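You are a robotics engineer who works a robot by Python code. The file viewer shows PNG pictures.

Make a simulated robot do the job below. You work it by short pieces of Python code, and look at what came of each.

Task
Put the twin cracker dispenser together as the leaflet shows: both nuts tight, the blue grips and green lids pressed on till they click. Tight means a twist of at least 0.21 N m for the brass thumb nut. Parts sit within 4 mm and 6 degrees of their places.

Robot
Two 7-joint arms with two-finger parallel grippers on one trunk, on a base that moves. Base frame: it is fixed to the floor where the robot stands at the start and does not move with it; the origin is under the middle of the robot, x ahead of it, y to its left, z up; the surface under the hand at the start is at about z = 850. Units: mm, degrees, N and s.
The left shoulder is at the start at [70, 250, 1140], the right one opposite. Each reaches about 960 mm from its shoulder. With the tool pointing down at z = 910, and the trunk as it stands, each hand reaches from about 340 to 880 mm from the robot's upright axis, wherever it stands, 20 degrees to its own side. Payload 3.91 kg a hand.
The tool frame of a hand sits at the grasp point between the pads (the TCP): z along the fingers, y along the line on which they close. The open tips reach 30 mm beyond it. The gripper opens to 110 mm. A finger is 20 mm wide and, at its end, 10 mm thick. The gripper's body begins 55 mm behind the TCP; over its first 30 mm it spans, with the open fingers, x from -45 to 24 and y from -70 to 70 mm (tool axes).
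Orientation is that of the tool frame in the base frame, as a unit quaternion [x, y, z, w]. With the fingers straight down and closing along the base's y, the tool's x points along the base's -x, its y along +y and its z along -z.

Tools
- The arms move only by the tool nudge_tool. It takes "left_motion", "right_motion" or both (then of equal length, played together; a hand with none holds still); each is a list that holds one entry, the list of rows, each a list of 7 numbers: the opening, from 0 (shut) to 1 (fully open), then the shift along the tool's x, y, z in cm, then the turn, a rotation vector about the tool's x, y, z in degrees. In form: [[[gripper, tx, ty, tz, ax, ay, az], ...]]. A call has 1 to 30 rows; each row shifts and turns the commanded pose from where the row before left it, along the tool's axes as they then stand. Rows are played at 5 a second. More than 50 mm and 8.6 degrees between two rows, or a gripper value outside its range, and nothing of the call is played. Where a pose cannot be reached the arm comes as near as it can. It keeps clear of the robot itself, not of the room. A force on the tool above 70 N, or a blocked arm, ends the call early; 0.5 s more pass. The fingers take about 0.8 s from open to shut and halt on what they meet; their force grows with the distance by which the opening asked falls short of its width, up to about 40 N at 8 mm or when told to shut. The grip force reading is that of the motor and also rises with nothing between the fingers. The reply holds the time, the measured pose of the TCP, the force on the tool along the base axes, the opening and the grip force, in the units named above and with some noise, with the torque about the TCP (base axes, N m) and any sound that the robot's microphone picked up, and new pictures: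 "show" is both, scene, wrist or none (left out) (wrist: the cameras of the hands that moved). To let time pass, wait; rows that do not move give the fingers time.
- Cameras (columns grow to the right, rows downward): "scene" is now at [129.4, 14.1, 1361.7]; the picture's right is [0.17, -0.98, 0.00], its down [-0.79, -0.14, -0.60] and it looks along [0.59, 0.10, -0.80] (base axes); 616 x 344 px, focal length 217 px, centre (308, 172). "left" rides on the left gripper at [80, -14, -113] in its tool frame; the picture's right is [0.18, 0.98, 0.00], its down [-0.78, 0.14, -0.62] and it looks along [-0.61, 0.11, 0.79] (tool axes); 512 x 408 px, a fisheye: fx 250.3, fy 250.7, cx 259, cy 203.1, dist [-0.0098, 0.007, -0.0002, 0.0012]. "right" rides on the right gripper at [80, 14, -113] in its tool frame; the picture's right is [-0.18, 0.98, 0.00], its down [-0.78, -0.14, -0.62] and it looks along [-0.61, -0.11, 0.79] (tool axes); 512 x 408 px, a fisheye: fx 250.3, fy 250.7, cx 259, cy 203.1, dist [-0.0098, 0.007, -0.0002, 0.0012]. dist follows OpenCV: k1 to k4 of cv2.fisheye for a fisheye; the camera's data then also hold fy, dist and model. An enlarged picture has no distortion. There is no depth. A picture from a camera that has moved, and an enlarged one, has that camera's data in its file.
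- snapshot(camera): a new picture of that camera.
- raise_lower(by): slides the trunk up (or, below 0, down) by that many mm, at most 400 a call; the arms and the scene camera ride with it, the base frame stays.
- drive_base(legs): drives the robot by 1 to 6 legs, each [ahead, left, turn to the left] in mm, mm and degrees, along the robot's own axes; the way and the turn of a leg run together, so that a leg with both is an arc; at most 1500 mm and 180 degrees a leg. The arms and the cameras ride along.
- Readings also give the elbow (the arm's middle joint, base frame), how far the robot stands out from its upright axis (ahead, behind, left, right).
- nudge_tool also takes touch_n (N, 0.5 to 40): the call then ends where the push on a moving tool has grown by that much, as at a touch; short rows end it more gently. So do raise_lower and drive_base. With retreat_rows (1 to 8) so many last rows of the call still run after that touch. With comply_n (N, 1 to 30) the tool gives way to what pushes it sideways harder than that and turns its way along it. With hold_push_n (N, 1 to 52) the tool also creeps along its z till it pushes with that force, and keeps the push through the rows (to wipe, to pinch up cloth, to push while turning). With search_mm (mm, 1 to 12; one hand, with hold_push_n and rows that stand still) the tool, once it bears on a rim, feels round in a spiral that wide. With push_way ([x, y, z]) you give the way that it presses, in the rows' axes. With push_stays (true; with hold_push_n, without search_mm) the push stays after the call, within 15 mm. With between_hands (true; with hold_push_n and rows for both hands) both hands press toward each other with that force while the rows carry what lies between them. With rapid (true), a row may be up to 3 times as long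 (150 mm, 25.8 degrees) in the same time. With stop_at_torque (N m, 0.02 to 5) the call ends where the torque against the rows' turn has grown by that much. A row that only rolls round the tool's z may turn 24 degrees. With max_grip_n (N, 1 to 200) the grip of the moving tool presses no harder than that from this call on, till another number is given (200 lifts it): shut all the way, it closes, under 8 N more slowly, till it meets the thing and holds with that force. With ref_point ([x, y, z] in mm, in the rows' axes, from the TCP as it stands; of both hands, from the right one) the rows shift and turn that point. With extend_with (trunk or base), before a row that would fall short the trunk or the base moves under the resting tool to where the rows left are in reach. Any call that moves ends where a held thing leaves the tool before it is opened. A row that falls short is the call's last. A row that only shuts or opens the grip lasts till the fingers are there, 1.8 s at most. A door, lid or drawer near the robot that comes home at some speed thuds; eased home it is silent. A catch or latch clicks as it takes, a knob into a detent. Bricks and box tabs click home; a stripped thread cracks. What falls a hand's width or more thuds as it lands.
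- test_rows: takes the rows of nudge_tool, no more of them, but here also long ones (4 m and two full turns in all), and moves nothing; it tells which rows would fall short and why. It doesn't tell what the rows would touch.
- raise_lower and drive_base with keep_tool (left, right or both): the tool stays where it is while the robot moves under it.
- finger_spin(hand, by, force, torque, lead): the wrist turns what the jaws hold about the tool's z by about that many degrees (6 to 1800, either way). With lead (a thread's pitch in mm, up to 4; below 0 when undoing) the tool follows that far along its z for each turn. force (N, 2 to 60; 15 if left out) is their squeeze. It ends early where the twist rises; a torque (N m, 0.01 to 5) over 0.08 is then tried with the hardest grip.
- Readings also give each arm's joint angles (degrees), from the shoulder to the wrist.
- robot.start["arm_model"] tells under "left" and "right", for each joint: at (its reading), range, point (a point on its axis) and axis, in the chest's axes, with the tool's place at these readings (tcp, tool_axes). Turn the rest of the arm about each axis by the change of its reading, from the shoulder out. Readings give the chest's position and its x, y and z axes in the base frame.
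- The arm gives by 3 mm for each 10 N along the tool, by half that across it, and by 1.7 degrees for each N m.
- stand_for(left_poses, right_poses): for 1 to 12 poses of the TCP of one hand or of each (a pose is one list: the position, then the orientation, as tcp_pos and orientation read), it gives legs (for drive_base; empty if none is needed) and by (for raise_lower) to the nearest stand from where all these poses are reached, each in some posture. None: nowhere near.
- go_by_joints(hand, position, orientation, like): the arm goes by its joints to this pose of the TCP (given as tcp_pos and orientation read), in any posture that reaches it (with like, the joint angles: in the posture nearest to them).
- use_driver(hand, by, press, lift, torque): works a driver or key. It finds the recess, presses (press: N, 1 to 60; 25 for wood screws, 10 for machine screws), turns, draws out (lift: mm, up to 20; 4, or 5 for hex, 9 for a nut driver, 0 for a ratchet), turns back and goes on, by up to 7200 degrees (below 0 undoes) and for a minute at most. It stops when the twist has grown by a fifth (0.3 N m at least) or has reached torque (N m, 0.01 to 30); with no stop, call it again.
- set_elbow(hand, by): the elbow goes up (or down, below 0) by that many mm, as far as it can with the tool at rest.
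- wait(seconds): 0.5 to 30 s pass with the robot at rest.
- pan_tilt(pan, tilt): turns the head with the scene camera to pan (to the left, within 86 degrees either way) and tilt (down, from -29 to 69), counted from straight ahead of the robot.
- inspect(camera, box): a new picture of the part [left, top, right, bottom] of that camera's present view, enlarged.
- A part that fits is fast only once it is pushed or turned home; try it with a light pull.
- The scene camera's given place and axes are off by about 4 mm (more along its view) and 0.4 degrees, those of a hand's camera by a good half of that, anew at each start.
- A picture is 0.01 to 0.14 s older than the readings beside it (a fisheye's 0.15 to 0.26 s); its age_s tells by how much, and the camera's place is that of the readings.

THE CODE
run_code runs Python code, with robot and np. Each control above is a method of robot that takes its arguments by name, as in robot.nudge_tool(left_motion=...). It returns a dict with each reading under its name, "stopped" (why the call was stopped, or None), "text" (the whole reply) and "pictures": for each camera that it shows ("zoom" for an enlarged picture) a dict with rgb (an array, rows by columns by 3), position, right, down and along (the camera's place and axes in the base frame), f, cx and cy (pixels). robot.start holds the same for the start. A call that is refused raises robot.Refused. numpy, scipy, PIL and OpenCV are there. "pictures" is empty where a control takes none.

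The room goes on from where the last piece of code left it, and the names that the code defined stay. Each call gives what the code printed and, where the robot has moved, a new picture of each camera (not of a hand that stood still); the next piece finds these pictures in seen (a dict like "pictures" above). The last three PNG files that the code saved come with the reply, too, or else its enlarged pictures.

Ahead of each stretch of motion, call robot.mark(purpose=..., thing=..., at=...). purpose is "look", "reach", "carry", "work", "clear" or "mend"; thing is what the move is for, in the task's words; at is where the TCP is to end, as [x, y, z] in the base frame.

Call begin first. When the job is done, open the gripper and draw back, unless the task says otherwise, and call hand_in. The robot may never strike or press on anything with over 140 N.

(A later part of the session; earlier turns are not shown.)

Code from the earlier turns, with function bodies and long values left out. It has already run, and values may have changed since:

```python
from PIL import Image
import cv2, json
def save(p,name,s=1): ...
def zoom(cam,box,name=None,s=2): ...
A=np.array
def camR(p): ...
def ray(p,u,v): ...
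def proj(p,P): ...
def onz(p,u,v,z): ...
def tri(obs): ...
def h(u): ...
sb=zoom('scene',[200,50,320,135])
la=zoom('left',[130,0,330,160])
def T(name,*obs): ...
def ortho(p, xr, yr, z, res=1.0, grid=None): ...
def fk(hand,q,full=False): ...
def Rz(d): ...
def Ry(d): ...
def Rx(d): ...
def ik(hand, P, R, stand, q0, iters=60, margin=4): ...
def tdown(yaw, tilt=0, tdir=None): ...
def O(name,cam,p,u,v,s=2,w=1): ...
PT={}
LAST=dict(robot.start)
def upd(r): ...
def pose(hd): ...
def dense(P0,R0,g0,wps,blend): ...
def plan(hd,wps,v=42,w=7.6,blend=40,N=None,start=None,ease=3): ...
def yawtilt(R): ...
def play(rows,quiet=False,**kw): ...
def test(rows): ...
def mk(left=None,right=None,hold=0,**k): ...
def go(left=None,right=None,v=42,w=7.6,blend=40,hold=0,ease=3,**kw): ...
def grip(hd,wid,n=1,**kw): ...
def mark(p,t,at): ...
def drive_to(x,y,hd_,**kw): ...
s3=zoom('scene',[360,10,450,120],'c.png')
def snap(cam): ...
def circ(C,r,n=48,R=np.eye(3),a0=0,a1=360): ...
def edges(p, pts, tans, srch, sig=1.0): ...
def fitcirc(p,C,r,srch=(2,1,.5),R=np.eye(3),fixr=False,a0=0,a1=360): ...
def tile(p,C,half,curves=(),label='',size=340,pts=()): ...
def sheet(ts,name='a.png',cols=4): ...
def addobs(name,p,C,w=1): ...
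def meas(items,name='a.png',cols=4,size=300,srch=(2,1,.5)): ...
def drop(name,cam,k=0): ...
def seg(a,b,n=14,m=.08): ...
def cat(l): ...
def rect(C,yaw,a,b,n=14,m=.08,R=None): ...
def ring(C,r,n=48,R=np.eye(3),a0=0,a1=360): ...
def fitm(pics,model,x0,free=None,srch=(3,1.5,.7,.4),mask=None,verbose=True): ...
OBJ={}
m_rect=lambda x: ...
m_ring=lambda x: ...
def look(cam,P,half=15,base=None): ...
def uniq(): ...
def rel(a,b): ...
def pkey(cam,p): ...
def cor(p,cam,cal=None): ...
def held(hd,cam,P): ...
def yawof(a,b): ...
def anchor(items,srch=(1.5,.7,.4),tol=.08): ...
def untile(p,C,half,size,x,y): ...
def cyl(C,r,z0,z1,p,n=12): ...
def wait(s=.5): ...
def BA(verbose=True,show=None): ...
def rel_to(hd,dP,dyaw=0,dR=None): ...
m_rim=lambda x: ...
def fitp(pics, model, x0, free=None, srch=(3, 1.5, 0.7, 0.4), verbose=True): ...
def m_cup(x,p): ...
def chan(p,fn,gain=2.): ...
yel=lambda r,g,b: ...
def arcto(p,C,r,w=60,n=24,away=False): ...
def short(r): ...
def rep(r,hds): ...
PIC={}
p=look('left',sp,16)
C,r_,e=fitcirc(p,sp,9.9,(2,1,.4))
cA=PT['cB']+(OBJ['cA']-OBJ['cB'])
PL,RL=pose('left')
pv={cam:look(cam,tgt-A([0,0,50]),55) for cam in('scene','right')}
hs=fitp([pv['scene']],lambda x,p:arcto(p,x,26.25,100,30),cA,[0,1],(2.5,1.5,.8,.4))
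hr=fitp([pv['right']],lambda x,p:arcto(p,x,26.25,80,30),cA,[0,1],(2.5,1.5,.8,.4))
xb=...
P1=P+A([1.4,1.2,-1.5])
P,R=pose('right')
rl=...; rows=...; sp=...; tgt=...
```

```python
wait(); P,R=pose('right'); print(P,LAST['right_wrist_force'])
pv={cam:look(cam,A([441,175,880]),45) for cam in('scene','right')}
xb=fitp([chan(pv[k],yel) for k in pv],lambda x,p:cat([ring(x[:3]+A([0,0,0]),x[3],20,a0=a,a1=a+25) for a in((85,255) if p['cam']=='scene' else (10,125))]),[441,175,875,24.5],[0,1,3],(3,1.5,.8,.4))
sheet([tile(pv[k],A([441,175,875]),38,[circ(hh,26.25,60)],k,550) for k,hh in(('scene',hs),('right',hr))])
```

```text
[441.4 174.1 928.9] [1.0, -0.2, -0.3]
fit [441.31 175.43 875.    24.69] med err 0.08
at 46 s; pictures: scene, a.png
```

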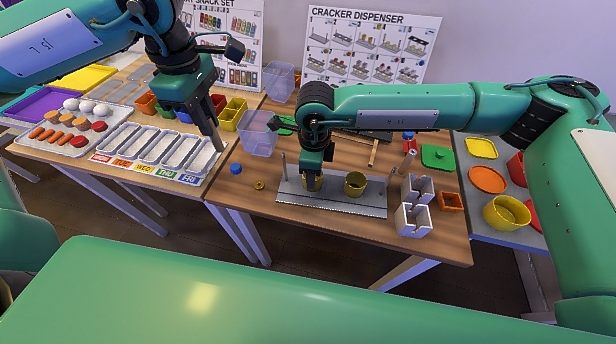

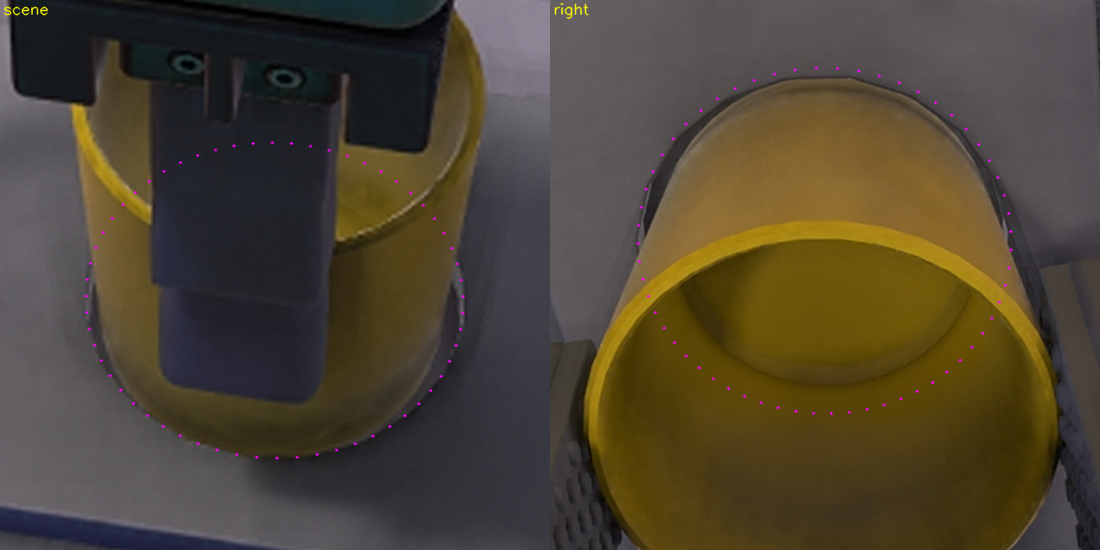

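```python
mark('clear','yellow cup',P+A([0,0,80])); grip('right',70,quiet=True)
sp=PT['spR']; tgt=A([sp[0],sp[1],938]); rl=PT['rodL']; tl=A([rl[0]-.3,rl[1]-1.6,rl[2]+86.6+6])
rows=mk(right=[(P+A([0,0,85]),None,None,30),(A([500,30,1020]),),(tgt+A([0,0,65]),tdown(-100),42/110),(tgt,)])
rl_=plan('left',[(tl+A([0,0,8]),),(tl,)]); n=len(rows['right']); print(n,len(rl_))
rows['left']=[[0,0,0,0,0,0,0]]*(n-len(rl_))+rl_
mark('reach','spacer',tgt); r=play(rows); r=grip('right',0,max_grip_n=25)
P,R=pose('left'); ts=[]; pv={}
for cam in('scene','left'):
    p=look(cam,rl+A([0,0,8]),22); pv[cam]=p; ts.append(tile(p,rl+A([0,0,8]),22,[circ(rl,2.96,16)],cam,450))
p=look('scene',A([441,175,885]),45); ts.append(tile(p,A([441,175,885]),48,[circ([441.1,175,917],27.1,36)],'cup2',450))
sheet(ts)
```

```text
12 6
right t 49.7 [497.3 -89.8 938.4] yaw -99.82 lean(x,y) -0.06 0.25 | w 41.8 gf 0.1 F [0.4, -0.6, 0.5] T [-0.03, -0.02, 0.0] q [89, 45, -90, 109, -91, 89, -26]
left t 49.7 [ 452.2  242.2 1079.4] yaw 80.18 lean(x,y) -0.09 -0.07 | w 18.7 gf 23.3 F [0.0, -0.1, -1.1] T [0.04, 0.01, 0.0] q [98, 39, -77, 121, -76, 102, -5]
right t 50.8 [497.  -89.8 939.1] yaw -99.82 lean(x,y) -0.32 0.03 | w 19.2 gf 23.9 F [-0.4, -0.1, 1.6] T [-0.02, 0.05, 0.0] q [89, 45, -90, 109, -91, 89, -26]
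at 51 s; pictures: scene, right, left, a.png
```

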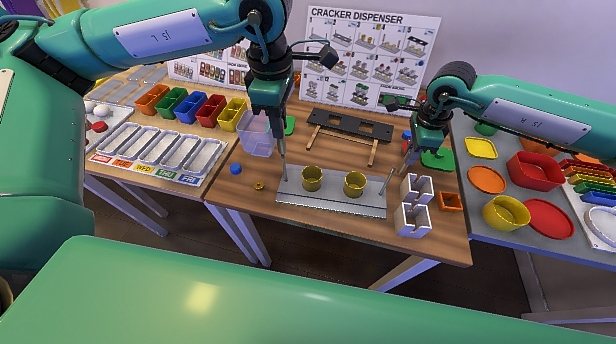

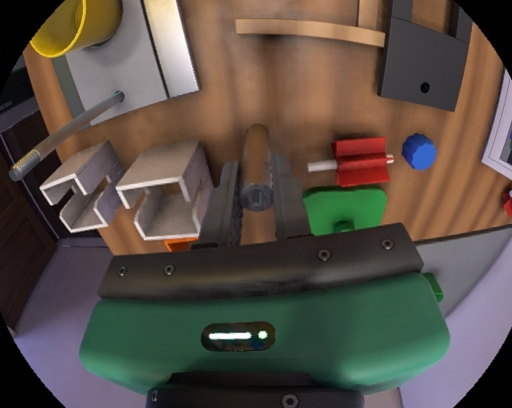

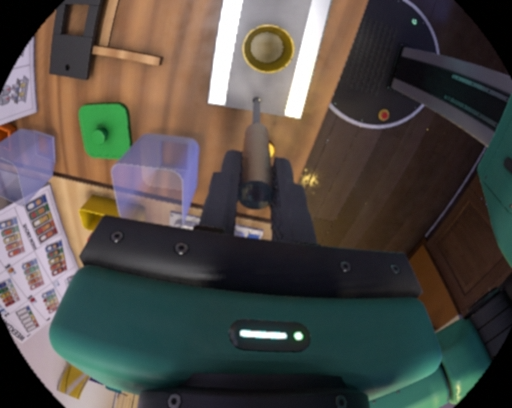

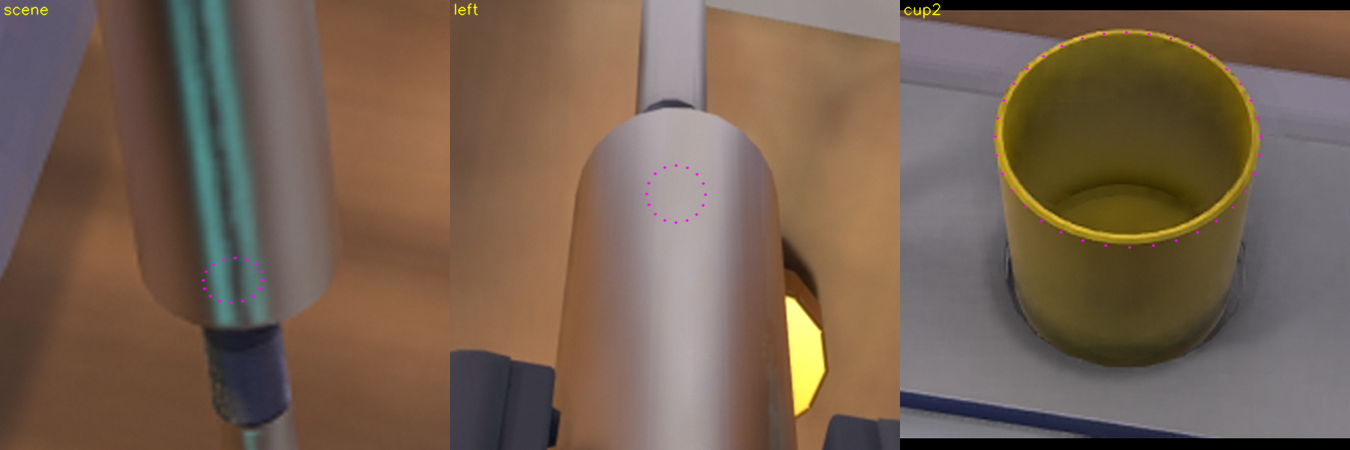

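```python
def lat(p,C,r,z0,z1,srch=(2.5,1.2,.6,.3)):
    v=A(C)-p['position']; s=A([-v[1],v[0],0]); s/=np.linalg.norm(s)
    m=lambda x:cyl(A(C)+s*x[0],x[1],z0,z1,p)
    x=fitm([p],m,[0,r],None,srch,verbose=False); return s,x[0],x[1],m(x)[0]
def coax(C,cams,top,bot,half=30,zc=None,size=420):
    # top/bot = (radius,z0,z1); returns xy offset of the upper cylinder from the lower
    S=[];b=[];ts=[]
    for cam in cams:
        c=A([C[0],C[1],C[2] if zc is None else zc]); p=look(cam,c,half); bb=bot[cam] if isinstance(bot,dict) else bot
        s,o1,r1,c1=lat(p,C,*top); s,o0,r0,c0=lat(p,C,*bb); S.append(s[:2]); b.append(o1-o0); print(cam,s[:2],'top %.2f r %.2f, rod %.2f r %.2f'%(o1,r1,o0,r0))
        ts.append(tile(p,c,half*.85,[c1,c0],cam,size))
    sheet(ts); d=np.linalg.lstsq(A(S),A(b),rcond=None)[0]; print('offset',d); return d
d=coax(rl,['scene','left'],(10,995,1005),dict(scene=(4,940,960),left=(4,935,960)),half=36,zc=980)
```

```text
scene [-0.17  0.99] top -0.02 r 8.93, rod -0.32 r 3.96
left [-1.    0.01] top 0.09 r 10.18, rod -0.72 r 3.93
offset [-0.81  0.16]
at 51 s; pictures: a.png
```

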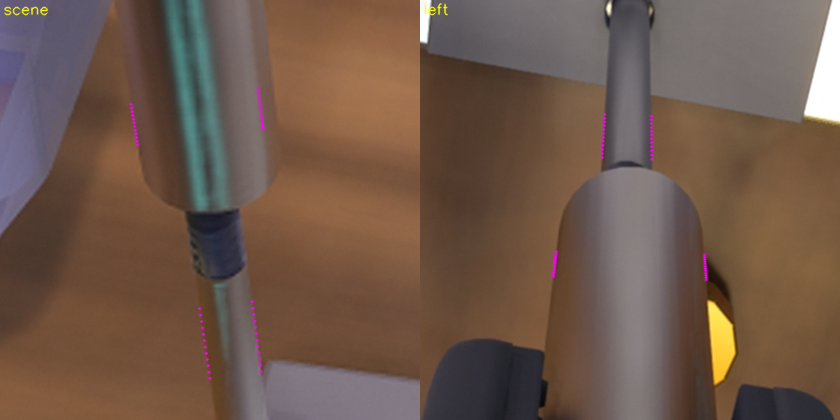

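```python
P,R=pose('left'); P1=P+A([.8,.9,-2]); mark('carry','spacer',[P1[0],P1[1],956.5])
r=go(left=[(P1,),(A([P1[0],P1[1],952]),)],v=5,ease=1,blend=1,touch_n=5)
```

```text
left t 56.5 [453.4 244.4 958.2] yaw 80.18 lean(x,y) -0.09 -0.07 | w 19.1 gf 23.3 F [0.0, -0.8, -0.2] T [0.05, 0.01, -0.03] q [87, 40, -85, 124, -91, 93, -6]
  >> stopped in row 26 (left hand): the force on the tool changed by as much as was asked; the commanded pose now lies on the row's line, as far along as the tool got ["stopped in row 26 (left hand): the force on the tool changed by as much as was asked; the commanded pose now lies on the row's line, as far along as the tool got"]
at 57 s; pictures: scene, left
```

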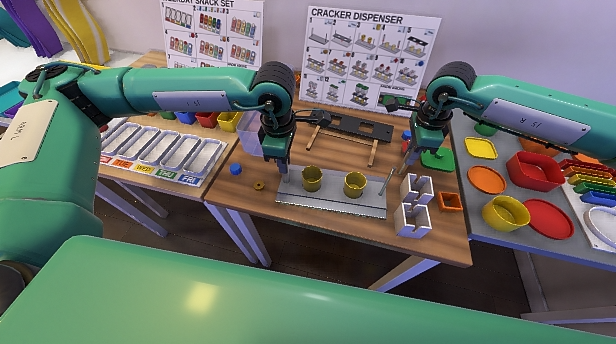

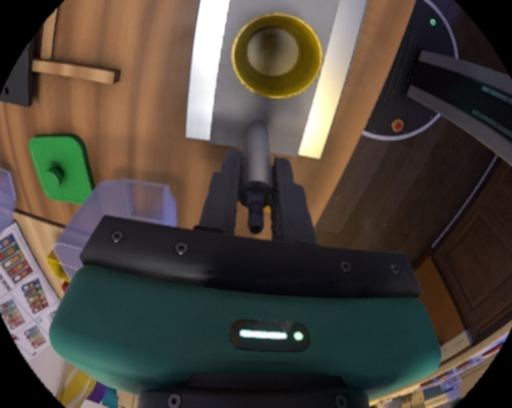

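```python
P,R=pose('left'); PR,RR=pose('right'); rr=PT['rodR']; kc=(PT['kL']+PT['kR'])/2; ky=yawof(PT['kL'],PT['kR']); print(kc,ky)
PIC['rotN'].append(look('right',[575,-120,880],50)); PIC['housF']=[look('right',[425,-100,900],60)]
mark('clear','spacer',P+A([0,0,80])); grip('left',44,quiet=True)
tr=A([rr[0]+.3,rr[1]-.5,1079.5])
rows=mk(left=[(P+A([0,0,85]),None,None,25),(A([600,130,1030]),tdown(74),90/110),(A([kc[0],kc[1],975]),tdown(ky),96/110),(A([kc[0],kc[1],935]),)],right=[(PR+A([0,0,150]),None,None,40),(tr+A([0,0,12]),tdown(-100)),(tr,)])
mark('carry','spacer',tr); r=play(rows); wait()
d=coax(rr,['scene','right'],(10,995,1005),dict(scene=(4,935,960),right=(4,935,960)),half=36,zc=980)
```

```text
[686.97  42.66 873.52] 69.84351360145561
left t 60.3 [685.6  42.5 935.8] yaw 69.80 lean(x,y) 0.00 0.00 | w 95.8 gf 0.0 F [0.1, -0.4, 0.0] T [0.0, 0.04, 0.01] q [88, 3, -88, 56, -94, 90, -47]
right t 60.3 [ 409.5   -6.7 1078.1] yaw -99.82 lean(x,y) -0.24 0.10 | w 18.4 gf 21.6 F [-0.9, 0.3, -1.0] T [-0.01, -0.01, -0.04] q [102, 39, -82, 121, -74, 98, -6]
scene [0.55 0.84] top 0.44 r 9.99, rod -0.02 r 3.95
right [ 0.93 -0.37] top 0.23 r 9.98, rod -0.55 r 3.08
offset [0.84 0.01]
at 61 s; pictures: scene, right, left, a.png
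```

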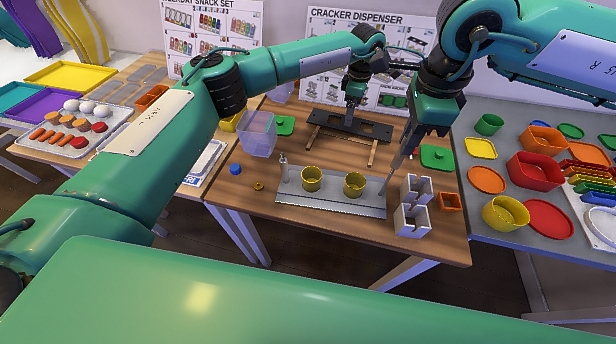

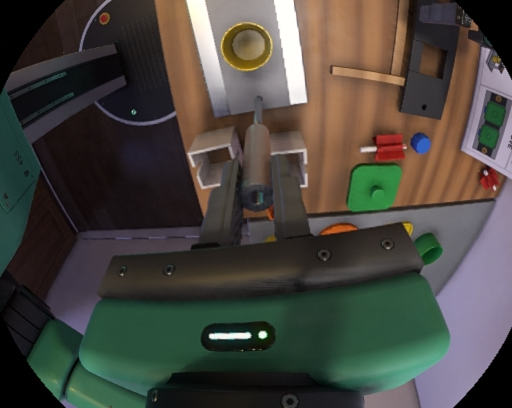

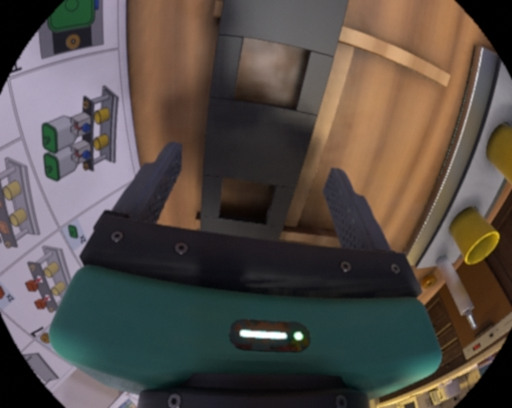

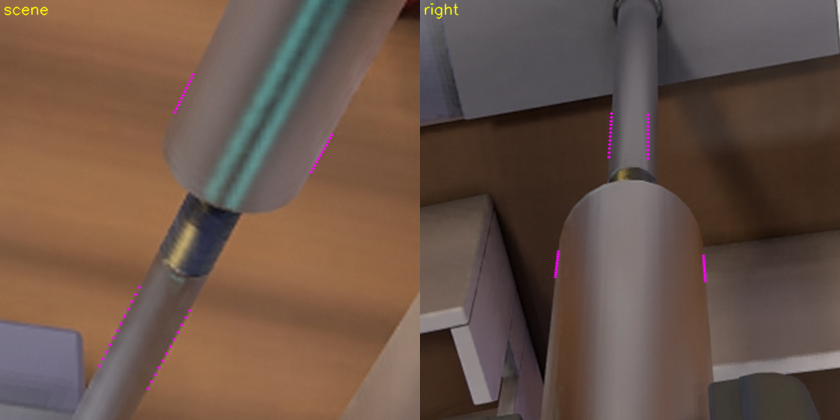

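```python
anchor([('left','kR'),('scene','kL'),('scene','kR'),('scene','nut1'),('right','kR')],srch=(2.5,1.2,.6,.3)); BA(show=['kL','kR','rodL','rodR'])
for n,c in(('rotN',[575,-120,880]),('gripR',[641,-144,870]),('lidR',[548,-208,865])): PIC[n].append(look('right',c,60 if n=='lidR' else 45))
p=look('left',[655,50,860],50); sheet([tile(p,A([655,50,860]),45,size=500)],'b.png')
P,R=pose('right'); P1=P+A([-.1,-.5,-2]); mark('carry','spacer',[P1[0],P1[1],956.5])
r=go(right=[(P1,),(A([P1[0],P1[1],951]),)],v=5,ease=1,blend=1,touch_n=5)
```

```text
left kR [ 0.62 -0.28] r 5.21 e 0.01 REJECTED
scene kL [ 0.06 -0.14] r 4.82 e 0.03 
scene kR [-0.11 -0.17] r 4.85 e 0.02 
scene nut1 [-0.02 -0.12] r 4.39 e 0.01 
right kR [ 0.17 -1.61] r 4.94 e 0.03 
scene [-0.19  2.31 -4.39 -0.45  0.17 -0.05] +- [0.66 0.8  0.86 0.07 0.06 0.05]
left [ 2.07  1.26  0.38  0.13 -0.03 -0.03] +- [0.44 0.58 0.65 0.09 0.07 0.07]
right [ 0.76 -1.51 -1.86 -0.19  0.1  -0.3 ] +- [0.44 0.54 0.61 0.08 0.08 0.06]
kL [731.04 162.91 873.54] +- [0.41 0.37 0.69] s0.2 l0.1 l0.1 s0.0 l0.0 s0.0 s0.1 s0.0 s0.1 s0.0 s0.0
kR [642.72 -77.74 873.54] +- [0.33 0.32 0.67] s0.1 r0.0 l0.1 l0.0 s0.1 r0.0 l0.2 s0.0 s0.0 s0.0 r0.1 r0.0 s0.0 r0.1
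rodL [452.88 245.77 986.73] +- [0.33 0.32 0.64] s0.1 r0.4 l0.0 s0.1 r0.1 s0.0 s0.0 s0.1 s0.0 r0.0
rodR [408.4   -6.64 986.86] +- [0.32 0.32 0.66] s0.1 s0.1 r0.1 r0.0 s0.1 s0.0 r0.0 s0.0 s0.0
right t 62.6 [ 408.7   -8.4 1057. ] yaw -99.82 lean(x,y) -0.25 -0.06 | w 18.1 gf 20.5 F [0.1, -0.6, -1.5] T [0.0, -0.01, -0.01] q [100, 40, -83, 122, -77, 97, -6]
  >> stopped in row 6 (right hand): the force on the tool changed by as much as was asked; the commanded pose now lies on the row's line, as far along as the tool got ["stopped in row 6 (right hand): the force on the tool changed by as much as was asked; the commanded pose now lies on the row's line, as far along as the tool got"]
at 63 s; pictures: scene, right, b.png
```

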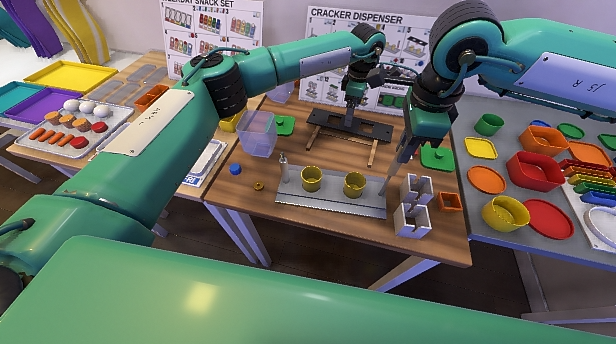

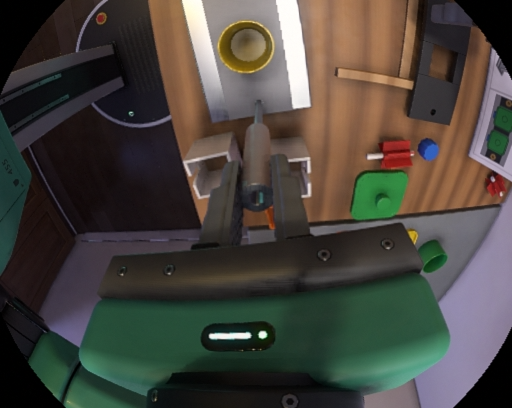

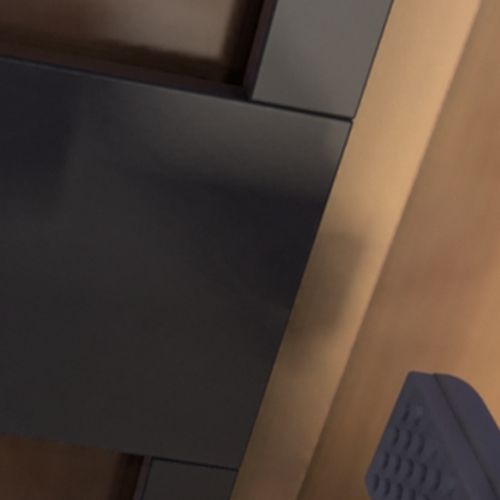

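```python
P,R=pose('right'); P1=P+A([0,.9,-4])
r=go(right=[(P1,),(A([P1[0],P1[1],952]),)],v=5,ease=1,blend=1,touch_n=7)
```

```text
right t 67.5 [408.2  -7.  957.6] yaw -99.82 lean(x,y) -0.09 -0.07 | w 18.1 gf 20.7 F [0.1, -1.5, 0.2] T [-0.05, -0.02, 0.0] q [90, 40, -89, 124, -90, 91, -6]
  >> stopped in row 22 (right hand): the force on the tool changed by as much as was asked; the commanded pose now lies on the row's line, as far along as the tool got ["stopped in row 22 (right hand): the force on the tool changed by as much as was asked; the commanded pose now lies on the row's line, as far along as the tool got"]
at 68 s; pictures: scene, right
```

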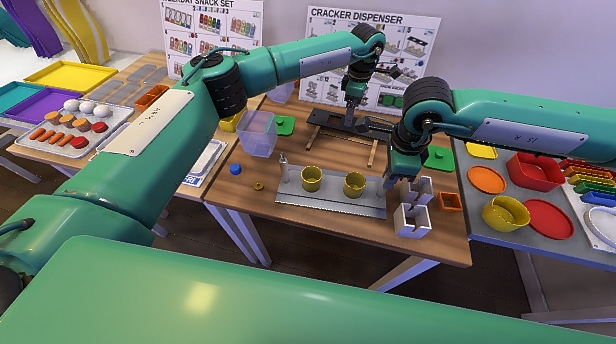

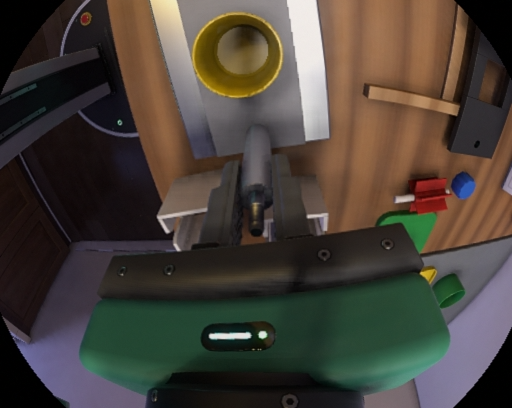

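```python
P,R=pose('right'); mark('clear','spacer',P+A([0,0,80])); grip('right',44,quiet=True)
kc=(PT['kL']+PT['kR'])/2; ky=yawof(PT['kL'],PT['kR'])
rows=mk(right=[(P+A([0,0,85]),None,None,25),(A([390,-178,1030]),tdown(-14),70/110)],left=[(A([kc[0],kc[1],903]),tdown(ky),94/110)])
mark('reach','black plate',[kc[0],kc[1],892]); r=play(rows)
r=go(left=[(A([kc[0],kc[1],892]),)],v=5,ease=1,touch_n=3)
```

```text
left t 72.4 [687.8  43.1 903.8] yaw 69.80 lean(x,y) -0.07 0.09 | w 95.1 gf 0.0 F [0.3, 0.0, 0.6] T [0.0, 0.0, -0.02] q [85, 3, -89, 55, -95, 88, -48]
right t 72.4 [ 387.6 -177.4 1029.5] yaw -14.25 lean(x,y) -0.09 0.24 | w 69.8 gf 0.1 F [-0.2, 0.1, -0.1] T [0.02, 0.04, 0.0] q [91, 65, -78, 124, -82, 100, -116]
left t 73.5 [686.3  40.9 892.3] yaw 69.80 lean(x,y) -0.07 0.09 | w 95.1 gf 0.0 F [-0.4, -0.7, 0.4] T [0.01, -0.01, -0.04] q [84, 3, -89, 55, -95, 87, -48]
at 74 s; pictures: scene, right, left
```

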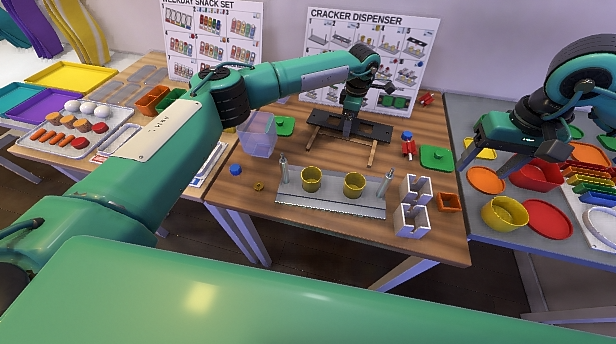

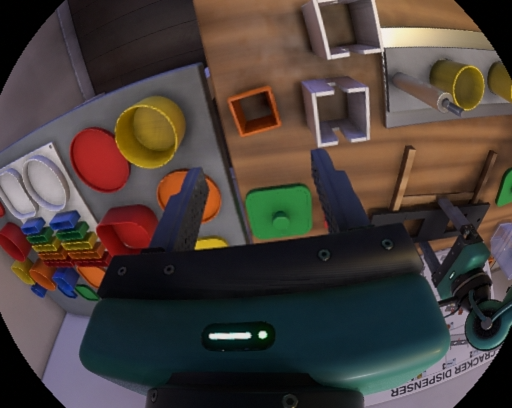

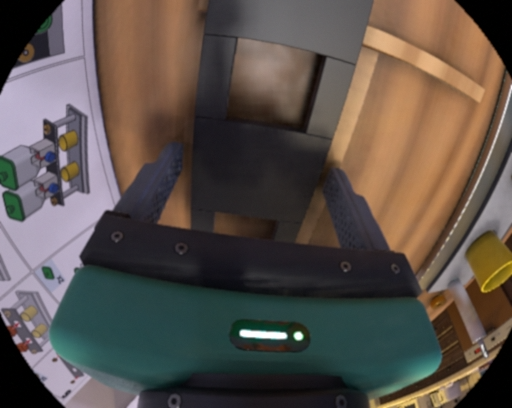

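```python
r=grip('left',0,max_grip_n=200)
anchor([('scene',n) for n in('rodL','rodR','nut1')]+[('right','rodR')],srch=(2.5,1.2,.6,.3)); BA(False)
hh={}
for n in('kL','kR'):
    p=look('scene',PT[n],14); C,r_,e=fitcirc(p,PT[n],4.83,(2.5,1,.4)); print(n,C-PT[n],r_,e); hh[n]=C
P,R=pose('left'); off=R.T@((hh['kL']+hh['kR'])/2-P); print('in tool',off,yawof(hh['kL'],hh['kR']))
rc_=(PT['rodL']+PT['rodR'])/2; ry=yawof(PT['rodL'],PT['rodR'])
Rt=Rz(ry-yawof(hh['kL'],hh['kR']))@R; Pt=rc_+A([0,0,6+6])-Rt@off; print(Pt,ry)
mark('carry','black plate',Pt)
r=go(left=[(P+A([0,0,60]),None),(A([590,75,1035]),tdown(74)),(Pt+A([0,0,14]),Rt),(Pt,)],v=36,blend=45); wait()
def plate_check(z,size=300):
    P,R=pose('left'); ts=[]; out={}
    anchor([('scene','nut1'),('scene','gripL2')][:1]); BA(False)
    for key,cam,n,s_ in (('sL','scene','rodL',-1),('sR','scene','rodR',1),('rR','right','rodR',1),('lR','left','rodR',1)):
        c=A([*PT[n][:2],z]); p=look(cam,c,15) if cam!='left' else cor(robot.inspect(camera='left',box=[100,0,480,12])['pictures']['zoom'],'left')
        C,r,e=fitcirc(p,c,4.83,(4,2,1,.4) if cam=='right' else (2.5,1.2,.4),fixr=True); print(key,C-PT[n],'e %.2f'%e); out[key]=(p,C); ts.append(tile(p,C,9,[circ(C,r,24)]+([circ(PT[n],2.96,16)] if cam=='left' else []),key,size,[C]))
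    X,e=tri([(p,*proj(p,C)) for p,C in (out['sR'],out['rR'],out['lR'])]); print('R tri',X-PT['rodR'],e); sheet(ts); return out
P,R=pose('left'); o=plate_check(P[2]-off[2])
```

```text
left t 74.6 [685.8  40.7 892.3] yaw 69.64 lean(x,y) 0.09 0.07 | w 79.1 gf 40.0 F [1.3, 0.9, -0.6] T [0.02, 0.06, -0.01] q [84, 3, -89, 55, -95, 87, -48]
scene rodL [ 0.02 -0.07] r 2.95 e 0.01 
scene rodR [-0.   -0.13] r 2.95 e 0.01 
scene nut1 [-0.07 -0.08] r 4.40 e 0.01 
right rodR [ 0.82 -0.57] r 3.89 e 0.04 REJECTED
kL [ 0.37 -0.29  0.  ] 4.81846016201915 0.01937236014175795
kR [-0.11 -0.21  0.  ] 4.86232833869716 0.019878109566548792
in tool [-1.92 -0.54 18.76] 69.7394020488244
[ 429.74  117.74 1017.55] 80.00565676874432
left t 77.6 [ 428.6  118.5 1017.2] yaw 80.34 lean(x,y) -0.18 -0.15 | w 79.1 gf 40.4 F [0.2, 0.1, -1.6] T [0.0, 0.0, -0.03] q [93, 20, -82, 114, -84, 97, 5]
scene nut1 [-0.07 -0.09] r 4.38 e 0.02 
sL [-1.81  0.17 11.91] e 0.07
sR [ 0.98 -0.95 11.78] e 0.09
rR [ 0.99  0.18 11.78] e 0.06
lR [ 1.45 -1.48 11.78] e 0.15
R tri [ 0.95 -0.83 12.28] [0.29 0.57 0.75]
at 78 s; pictures: scene, left, a.png
```

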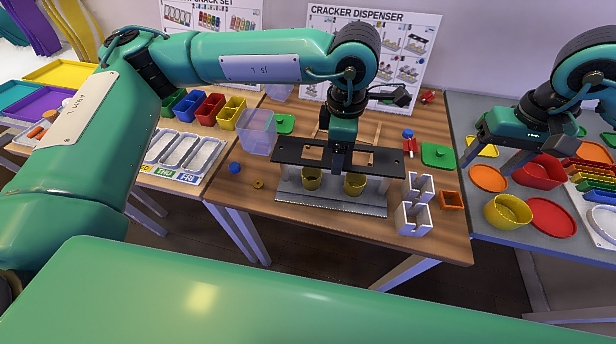

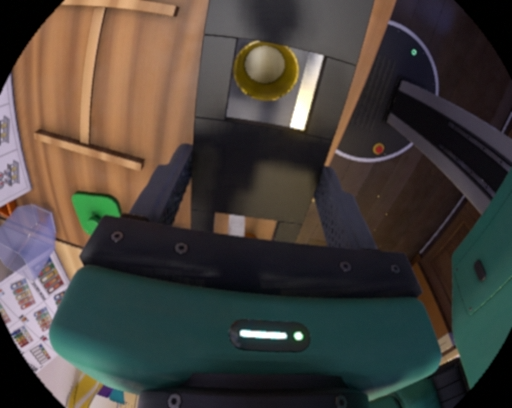

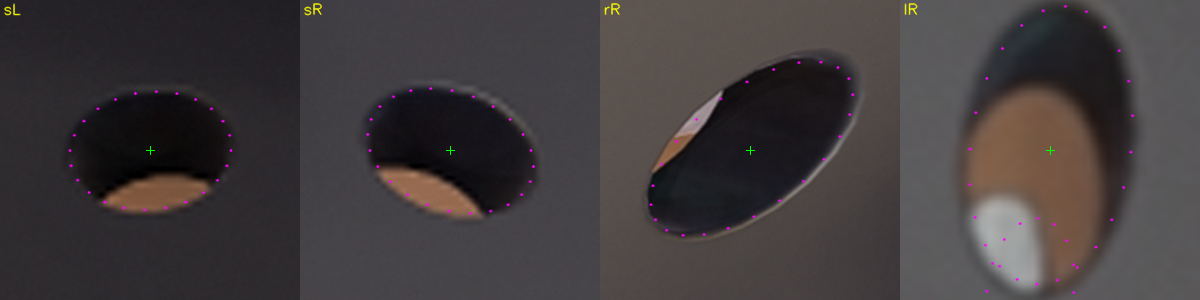

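```python
pl,Cl=o['lR']; print(pl['f'],pl['cx'],pl['cy'],proj(pl,Cl))
p2=cor(robot.inspect(camera='left',box=[125,0,465,4])['pictures']['zoom'],'left'); print(p2['f'],proj(p2,Cl))
rr=PT['rodR']; ts=[]
ts.append(tile(pl,Cl,8,[circ(Cl,4.83,24),circ(Cl-A([0,0,6]),4.83,24),circ(rr,2.96,16),circ(rr-A([0,0,28]),10,40)],'left',500))
p=look('right',rr,28); ts.append(tile(p,rr-A([0,0,5]),26,[cyl(rr,4,962,985,p)[0]],'right',500))
p=look('scene',rr-A([0,0,20]),35); ts.append(tile(p,rr-A([0,0,20]),33,[cyl(rr,10,900,950,p)[0]],'scene',500))
sheet(ts)
```

```text
161.3 165.8 345.8 [209.95  99.67]
173.3 [187.63 106.96]
at 78 s; pictures: a.png
```

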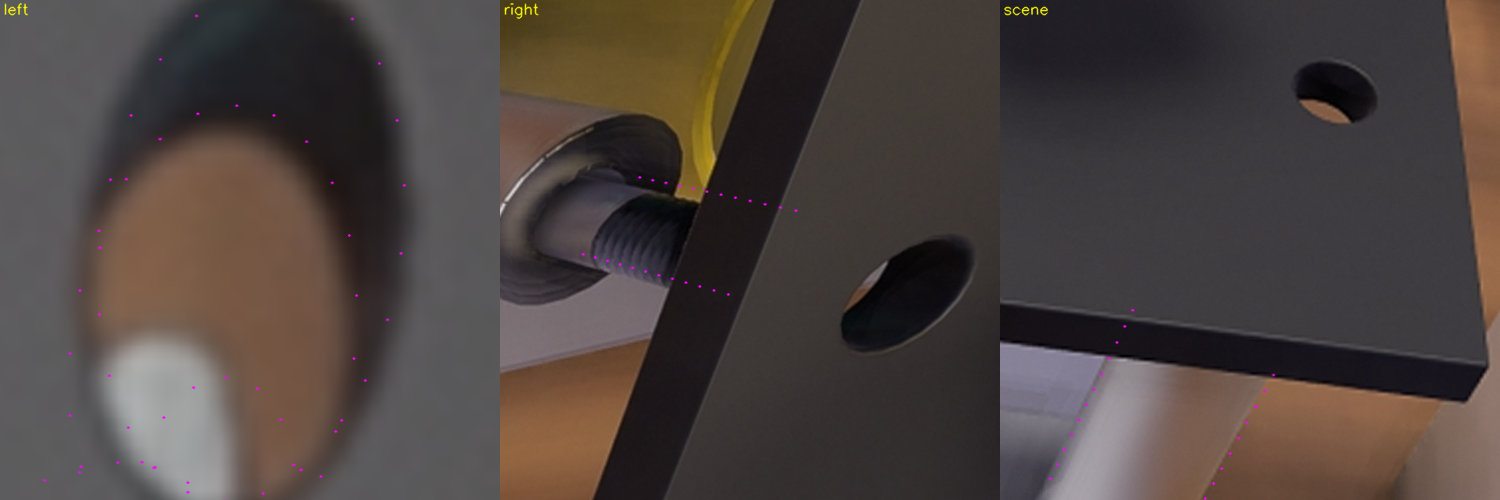

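```python
P,R=pose('left')
r=go(left=[(P+A([1.45,0,-2]),Rz(-.45)@R)],v=4,ease=1); wait(); P,R=pose('left'); print(P,yawtilt(R))
o=plate_check(P[2]-off[2]+.5)
```

```text
left t 78.6 [ 431.2  117.5 1015.3] yaw 79.77 lean(x,y) -0.09 -0.07 | w 79.1 gf 40.0 F [-0.3, -1.4, -0.9] T [-0.01, -0.03, -0.05] q [93, 20, -82, 114, -84, 97, 4]
[ 431.1  117.6 1015.4] yaw 79.77 lean(x,y) -0.09 -0.07
scene nut1 [ 0.02 -0.  ] r 4.38 e 0.01 
sL [ 0.74 -0.31 10.41] e 0.09
sR [ 1.17 -0.47 10.28] e 0.08
rR [ 1.19 -0.58 10.28] e 0.06
lR [ 2.24 -0.82 10.28] e 0.20
R tri [ 1.7  -0.66  9.93] [0.2  0.47 0.56]
at 79 s; pictures: scene, a.png
```

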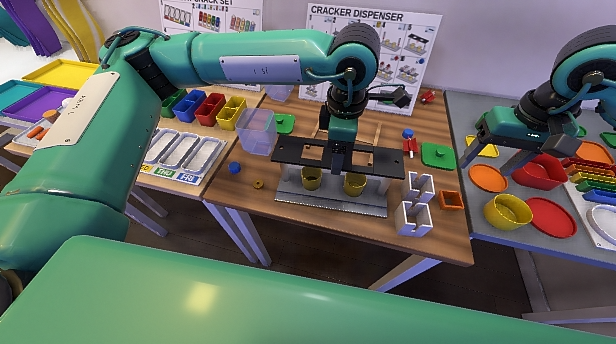

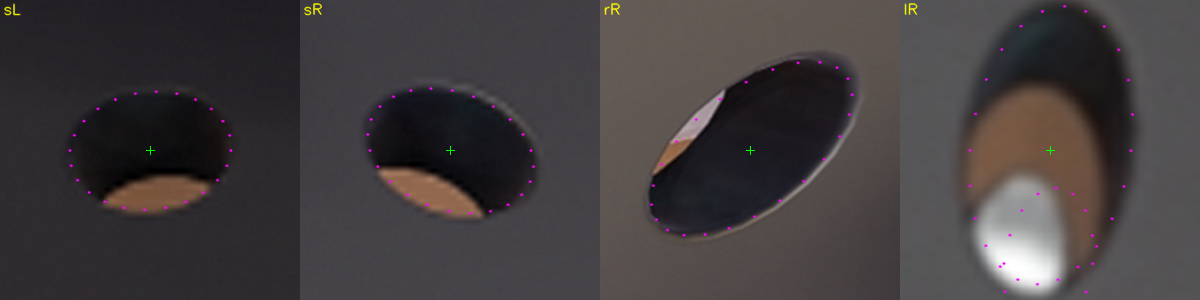

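```python
P,R=pose('left'); mark('carry','black plate',[P[0],P[1],984])
r=go(left=[(A([P[0]-.3,P[1]+.5,P[2]-4]),),(A([P[0]-.3,P[1]+.5,979]),)],v=4,ease=1,blend=1,touch_n=5)
```

```text
left t 80.2 [ 430.9  118.3 1012.6] yaw 79.77 lean(x,y) -0.18 -0.15 | w 79.1 gf 39.5 F [0.4, 0.3, -1.1] T [-0.02, 0.02, -0.03] q [92, 20, -82, 114, -84, 97, 4]
  >> stopped in row 3 (left hand): the force on the tool changed by as much as was asked; the commanded pose now lies on the row's line, as far along as the tool got ["stopped in row 3 (left hand): the force on the tool changed by as much as was asked; the commanded pose now lies on the row's line, as far along as the tool got"]
at 80 s; pictures: scene, left
```

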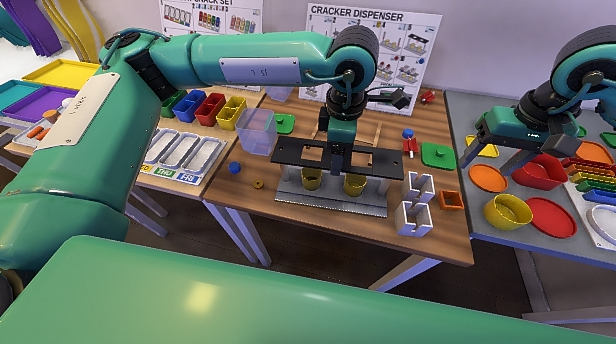

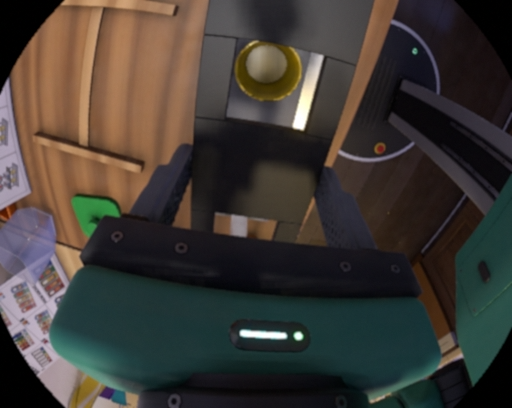

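```python
wait(); P,R=pose('left'); print(P,yawtilt(R),LAST['left_wrist_force'],LAST['left_torque'])
o=plate_check(P[2]-off[2]+.5)
ts=[]
for n in('rodL','rodR'):
    p=look('scene',PT[n]-A([0,0,20]),40); ts.append(tile(p,PT[n]-A([0,0,20]),38,[cyl(PT[n],10,900,950,p)[0]],n,450))
p=look('right',PT['rodR'],28); ts.append(tile(p,PT['rodR']-A([0,0,5]),26,[cyl(PT['rodR'],4,962,985,p)[0]],'right',450))
sheet(ts,'b.png')
```

```text
[ 430.9  118.3 1012.6] yaw 79.77 lean(x,y) -0.18 -0.15 [-0.3, 0.1, -1.5] [-0.02, 0.01, 0.01]
scene nut1 [-0.03 -0.07] r 4.38 e 0.01 
sL [0.34 0.69 7.61] e 0.07
sR [0.77 0.59 7.48] e 0.07
rR [0.91 0.07 7.48] e 0.06
lR [0.09 0.29 7.48] e 0.16
R tri [0.58 0.33 7.55] [0.32 0.43 0.47]
at 81 s; pictures: scene, a.png, b.png
```

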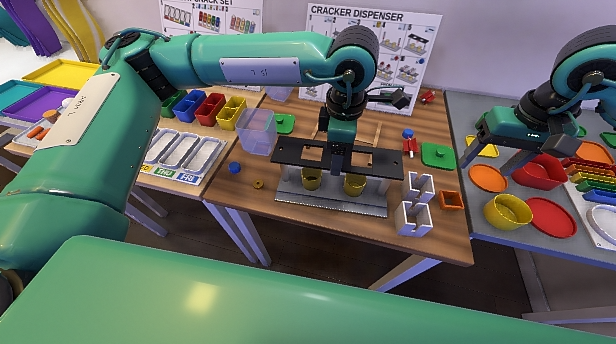

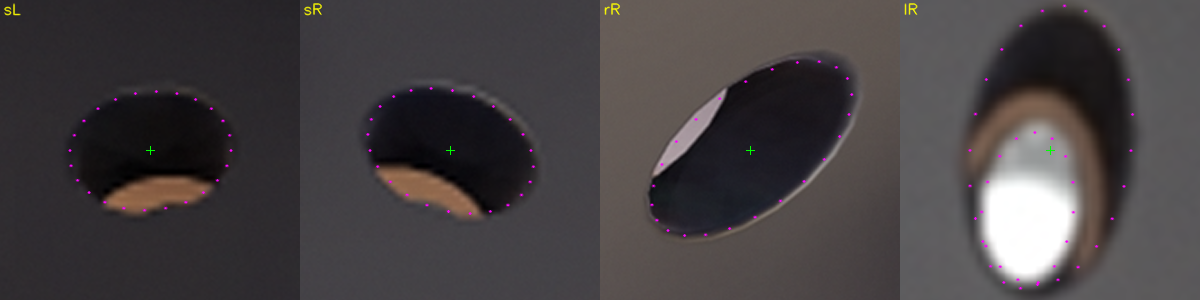

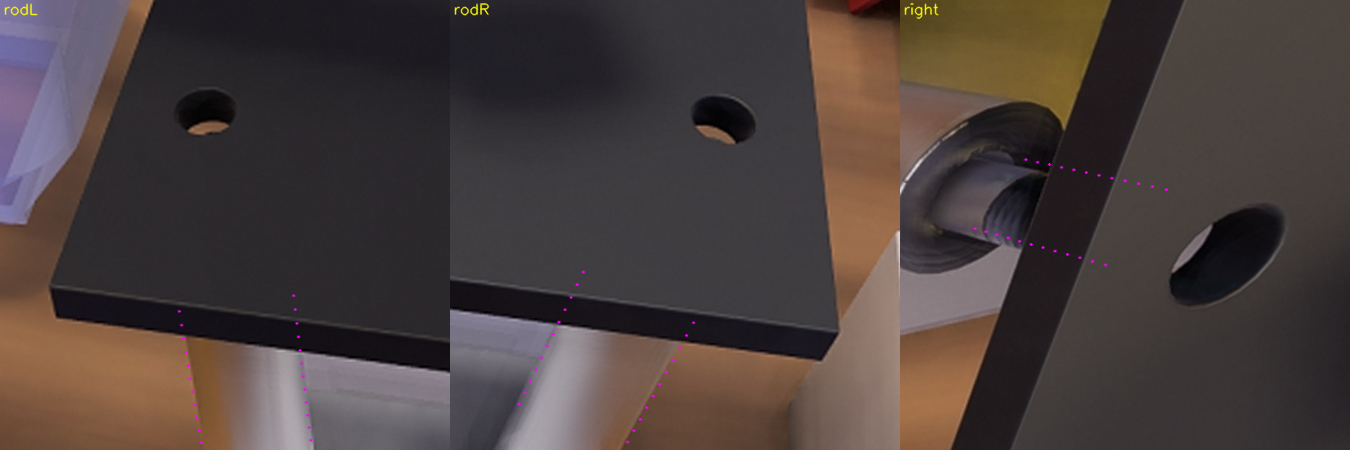

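```python
P,R=pose('left')
r=go(left=[(A([P[0]-.2,P[1]-.5,P[2]-1.5]),),(A([P[0]-.2,P[1]-.5,979]),)],v=4,ease=2,blend=1,touch_n=10)
```

```text
left t 83.2 [430.8 118.5 985.9] yaw 79.77 lean(x,y) -0.07 0.09 | w 79.1 gf 39.0 F [-0.8, 0.0, 0.2] T [0.13, -0.02, 0.0] q [90, 20, -84, 114, -87, 96, 4]
  >> stopped in row 10 (left hand): the force on the tool changed by as much as was asked; the commanded pose now lies on the row's line, as far along as the tool got ["stopped in row 10 (left hand): the force on the tool changed by as much as was asked; the commanded pose now lies on the row's line, as far along as the tool got"]
at 83 s; pictures: scene, left
```

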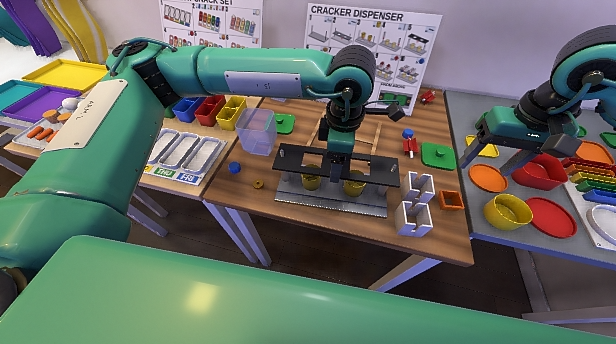

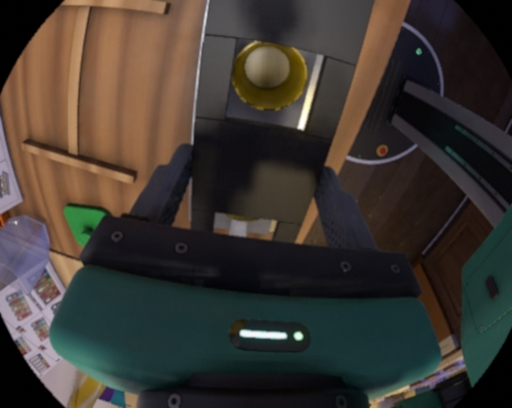

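```python
def boxe(lo,hi,R=np.eye(3),t=np.zeros(3),n=8):
    c=[A([x,y,z],float) for x in(lo[0],hi[0]) for y in(lo[1],hi[1]) for z in(lo[2],hi[2])]; E=[]
    for i in range(8):
        for b in(1,2,4):
            if not i&b: E.append(np.linspace(c[i],c[i|b],max(3,int(np.linalg.norm(c[i]-c[i|b])/n))))
    return np.vstack(E)@R.T+t
wait(); P,R=pose('left')
def gridov(p,P,R,plane,rng1,rng2,size=760,half=150,cen=(20,0,-90)):
    C=P+R@A(cen); uv=proj(p,C); sc_=max(np.linalg.norm(proj(p,C+p['right'])-uv),np.linalg.norm(proj(p,C+p['down'])-uv))
    a=np.arange(rng1[0],rng1[1],.4); b=np.arange(rng2[0],rng2[1],.4); B,Aa=np.meshgrid(b,a,indexing='ij')
    Q=np.zeros(B.shape+(3,)); Q[...,plane[0]]=Aa; Q[...,2]=B; Q[...,1-plane[0]]=plane[1]
    u=proj(p,Q@R.T+P).astype(np.float32); im=cv2.remap(p['rgb'],u[...,0],u[...,1],cv2.INTER_LINEAR)
    for x in range(int(np.ceil(rng1[0]/20)*20),rng1[1],20):
        c=int((x-rng1[0])/.4); ov=im.copy(); cv2.line(ov,(c,0),(c,im.shape[0]),(255,255,255),1); im=cv2.addWeighted(ov,.25,im,.75,0); cv2.putText(im,str(x),(c+1,12),0,.4,(255,255,0),1)
    for z in range(int(np.ceil(rng2[0]/20)*20),rng2[1],20):
        r_=int((z-rng2[0])/.4); ov=im.copy(); cv2.line(ov,(0,r_),(im.shape[1],r_),(255,255,255),1); im=cv2.addWeighted(ov,.25,im,.75,0); cv2.putText(im,str(z),(1,r_-1),0,.4,(255,255,0),1)
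    return im
p=look('scene',P+R@A([20,0,-100]),170); i1=gridov(p,P,R,(0,0),(-90,150),(-270,40))
p=look('right',P+R@A([0,0,-90]),150); i2=gridov(p,P,R,(1,0),(-130,130),(-270,40))
Image.fromarray(np.hstack([i1,i2])).save('a.png')
```

```text
at 84 s; pictures: scene, a.png
```

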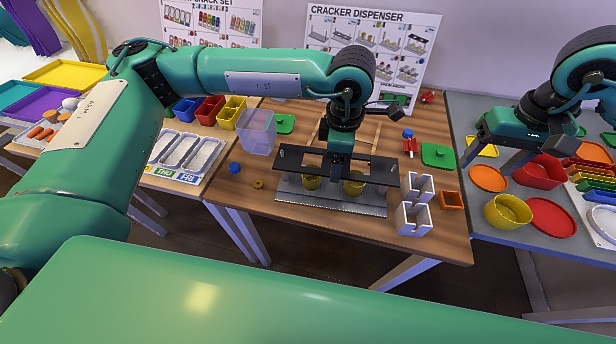

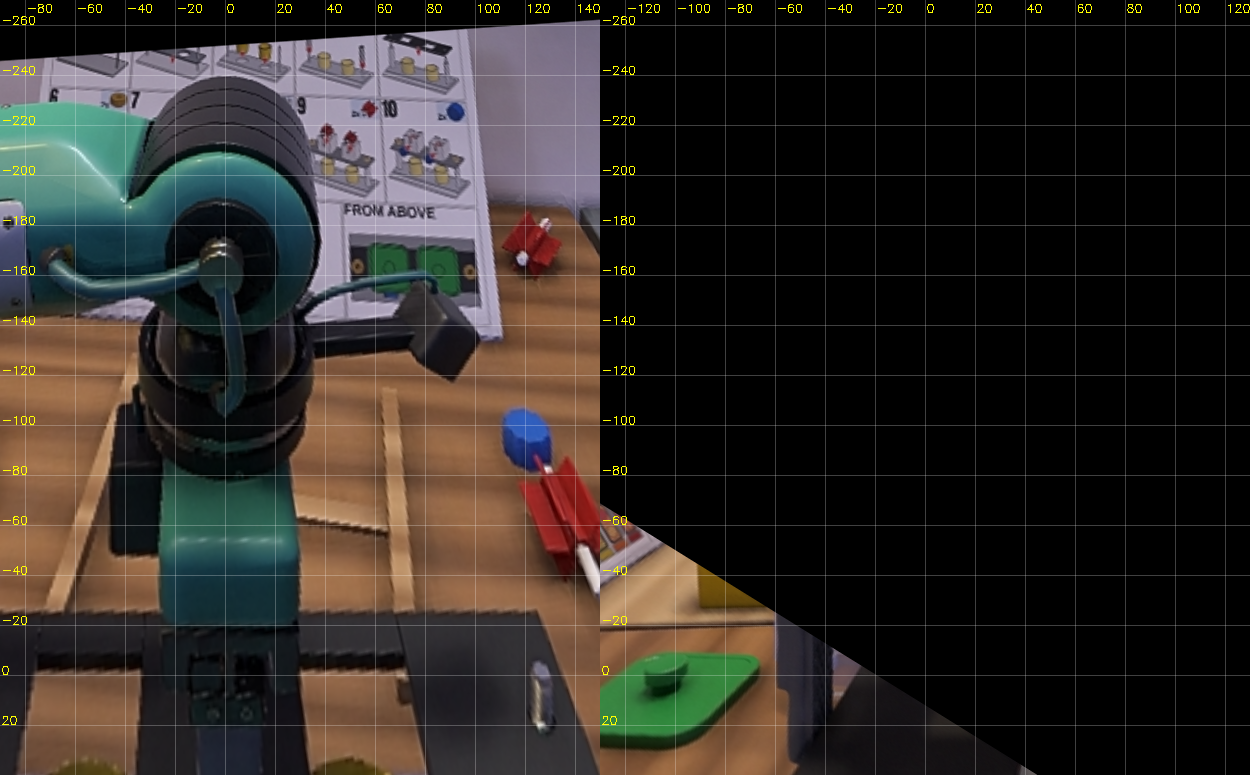

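```python
i2=gridov(cor(s3,'scene'),A([444,-9,1110.7]),tdown(-10),(1,23),(-100,100),(-200,40))
zl=zoom('scene',[385,22,441,92]); im=cv2.resize(zl['rgb'],None,fx=600/344,fy=600/344,interpolation=cv2.INTER_CUBIC)[:600,240:840]
Image.fromarray(np.hstack([i2,im])).save('a.png')
n1=PT['nut1']; p=look('scene',n1,24); ts=[tile(p,n1-A([0,0,5]),24,[circ(n1,15,24)],'nut',450)]
def rrect(C,yaw,a,b,rad,n=8):
    R=Rz(yaw); L=[]
    for sx,sy,a0 in((1,1,0),(-1,1,90),(-1,-1,180),(1,-1,270)):
        L.append(ring(A(C)+R@A([sx*(a/2-rad),sy*(b/2-rad),0]),rad,4,R,a0+10,a0+80))
    for s_ in(1,-1):
        L.append(seg(A(C)+R@A([s_*a/2,-(b/2-rad),0]),A(C)+R@A([s_*a/2,b/2-rad,0]),n)); L.append(seg(A(C)+R@A([-(a/2-rad),s_*b/2,0]),A(C)+R@A([a/2-rad,s_*b/2,0]),n))
    return cat(L)
m_rr=lambda x:rrect(x[:3],x[3],x[4],x[5],x[6])
sbc,lac=cor(sb,'scene'),cor(la,'left')
cs=[tri([(sbc,h(a),h(b)),(lac,h(c),h(d))])[0] for a,b,c,d in((380,590,295,505),(172,540,645,635),(300,410,565,932),(495,455,268,835))]; print(A(cs))
c=np.mean(cs,0); ps=[lac,sbc,look('scene',c,75)]
x=fitm(ps,m_rr,[*c,-10,84,96,16],None,(6,3,1.5,.8)); OBJ['hopN']=x
ts+=[tile(p,x[:3],75,[m_rr(x)[0]],'hop',450) for p in ps[::2]]
sheet(ts,'b.png')
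```

```text
[[534.77 294.83 974.52]
 [545.87 373.69 975.16]
 [625.85 362.79 972.28]
 [610.76 281.81 974.34]]
fit [580.94 328.76 973.99  -9.95  88.19  90.19  16.66] med err 0.05
at 84 s; pictures: a.png, b.png
```

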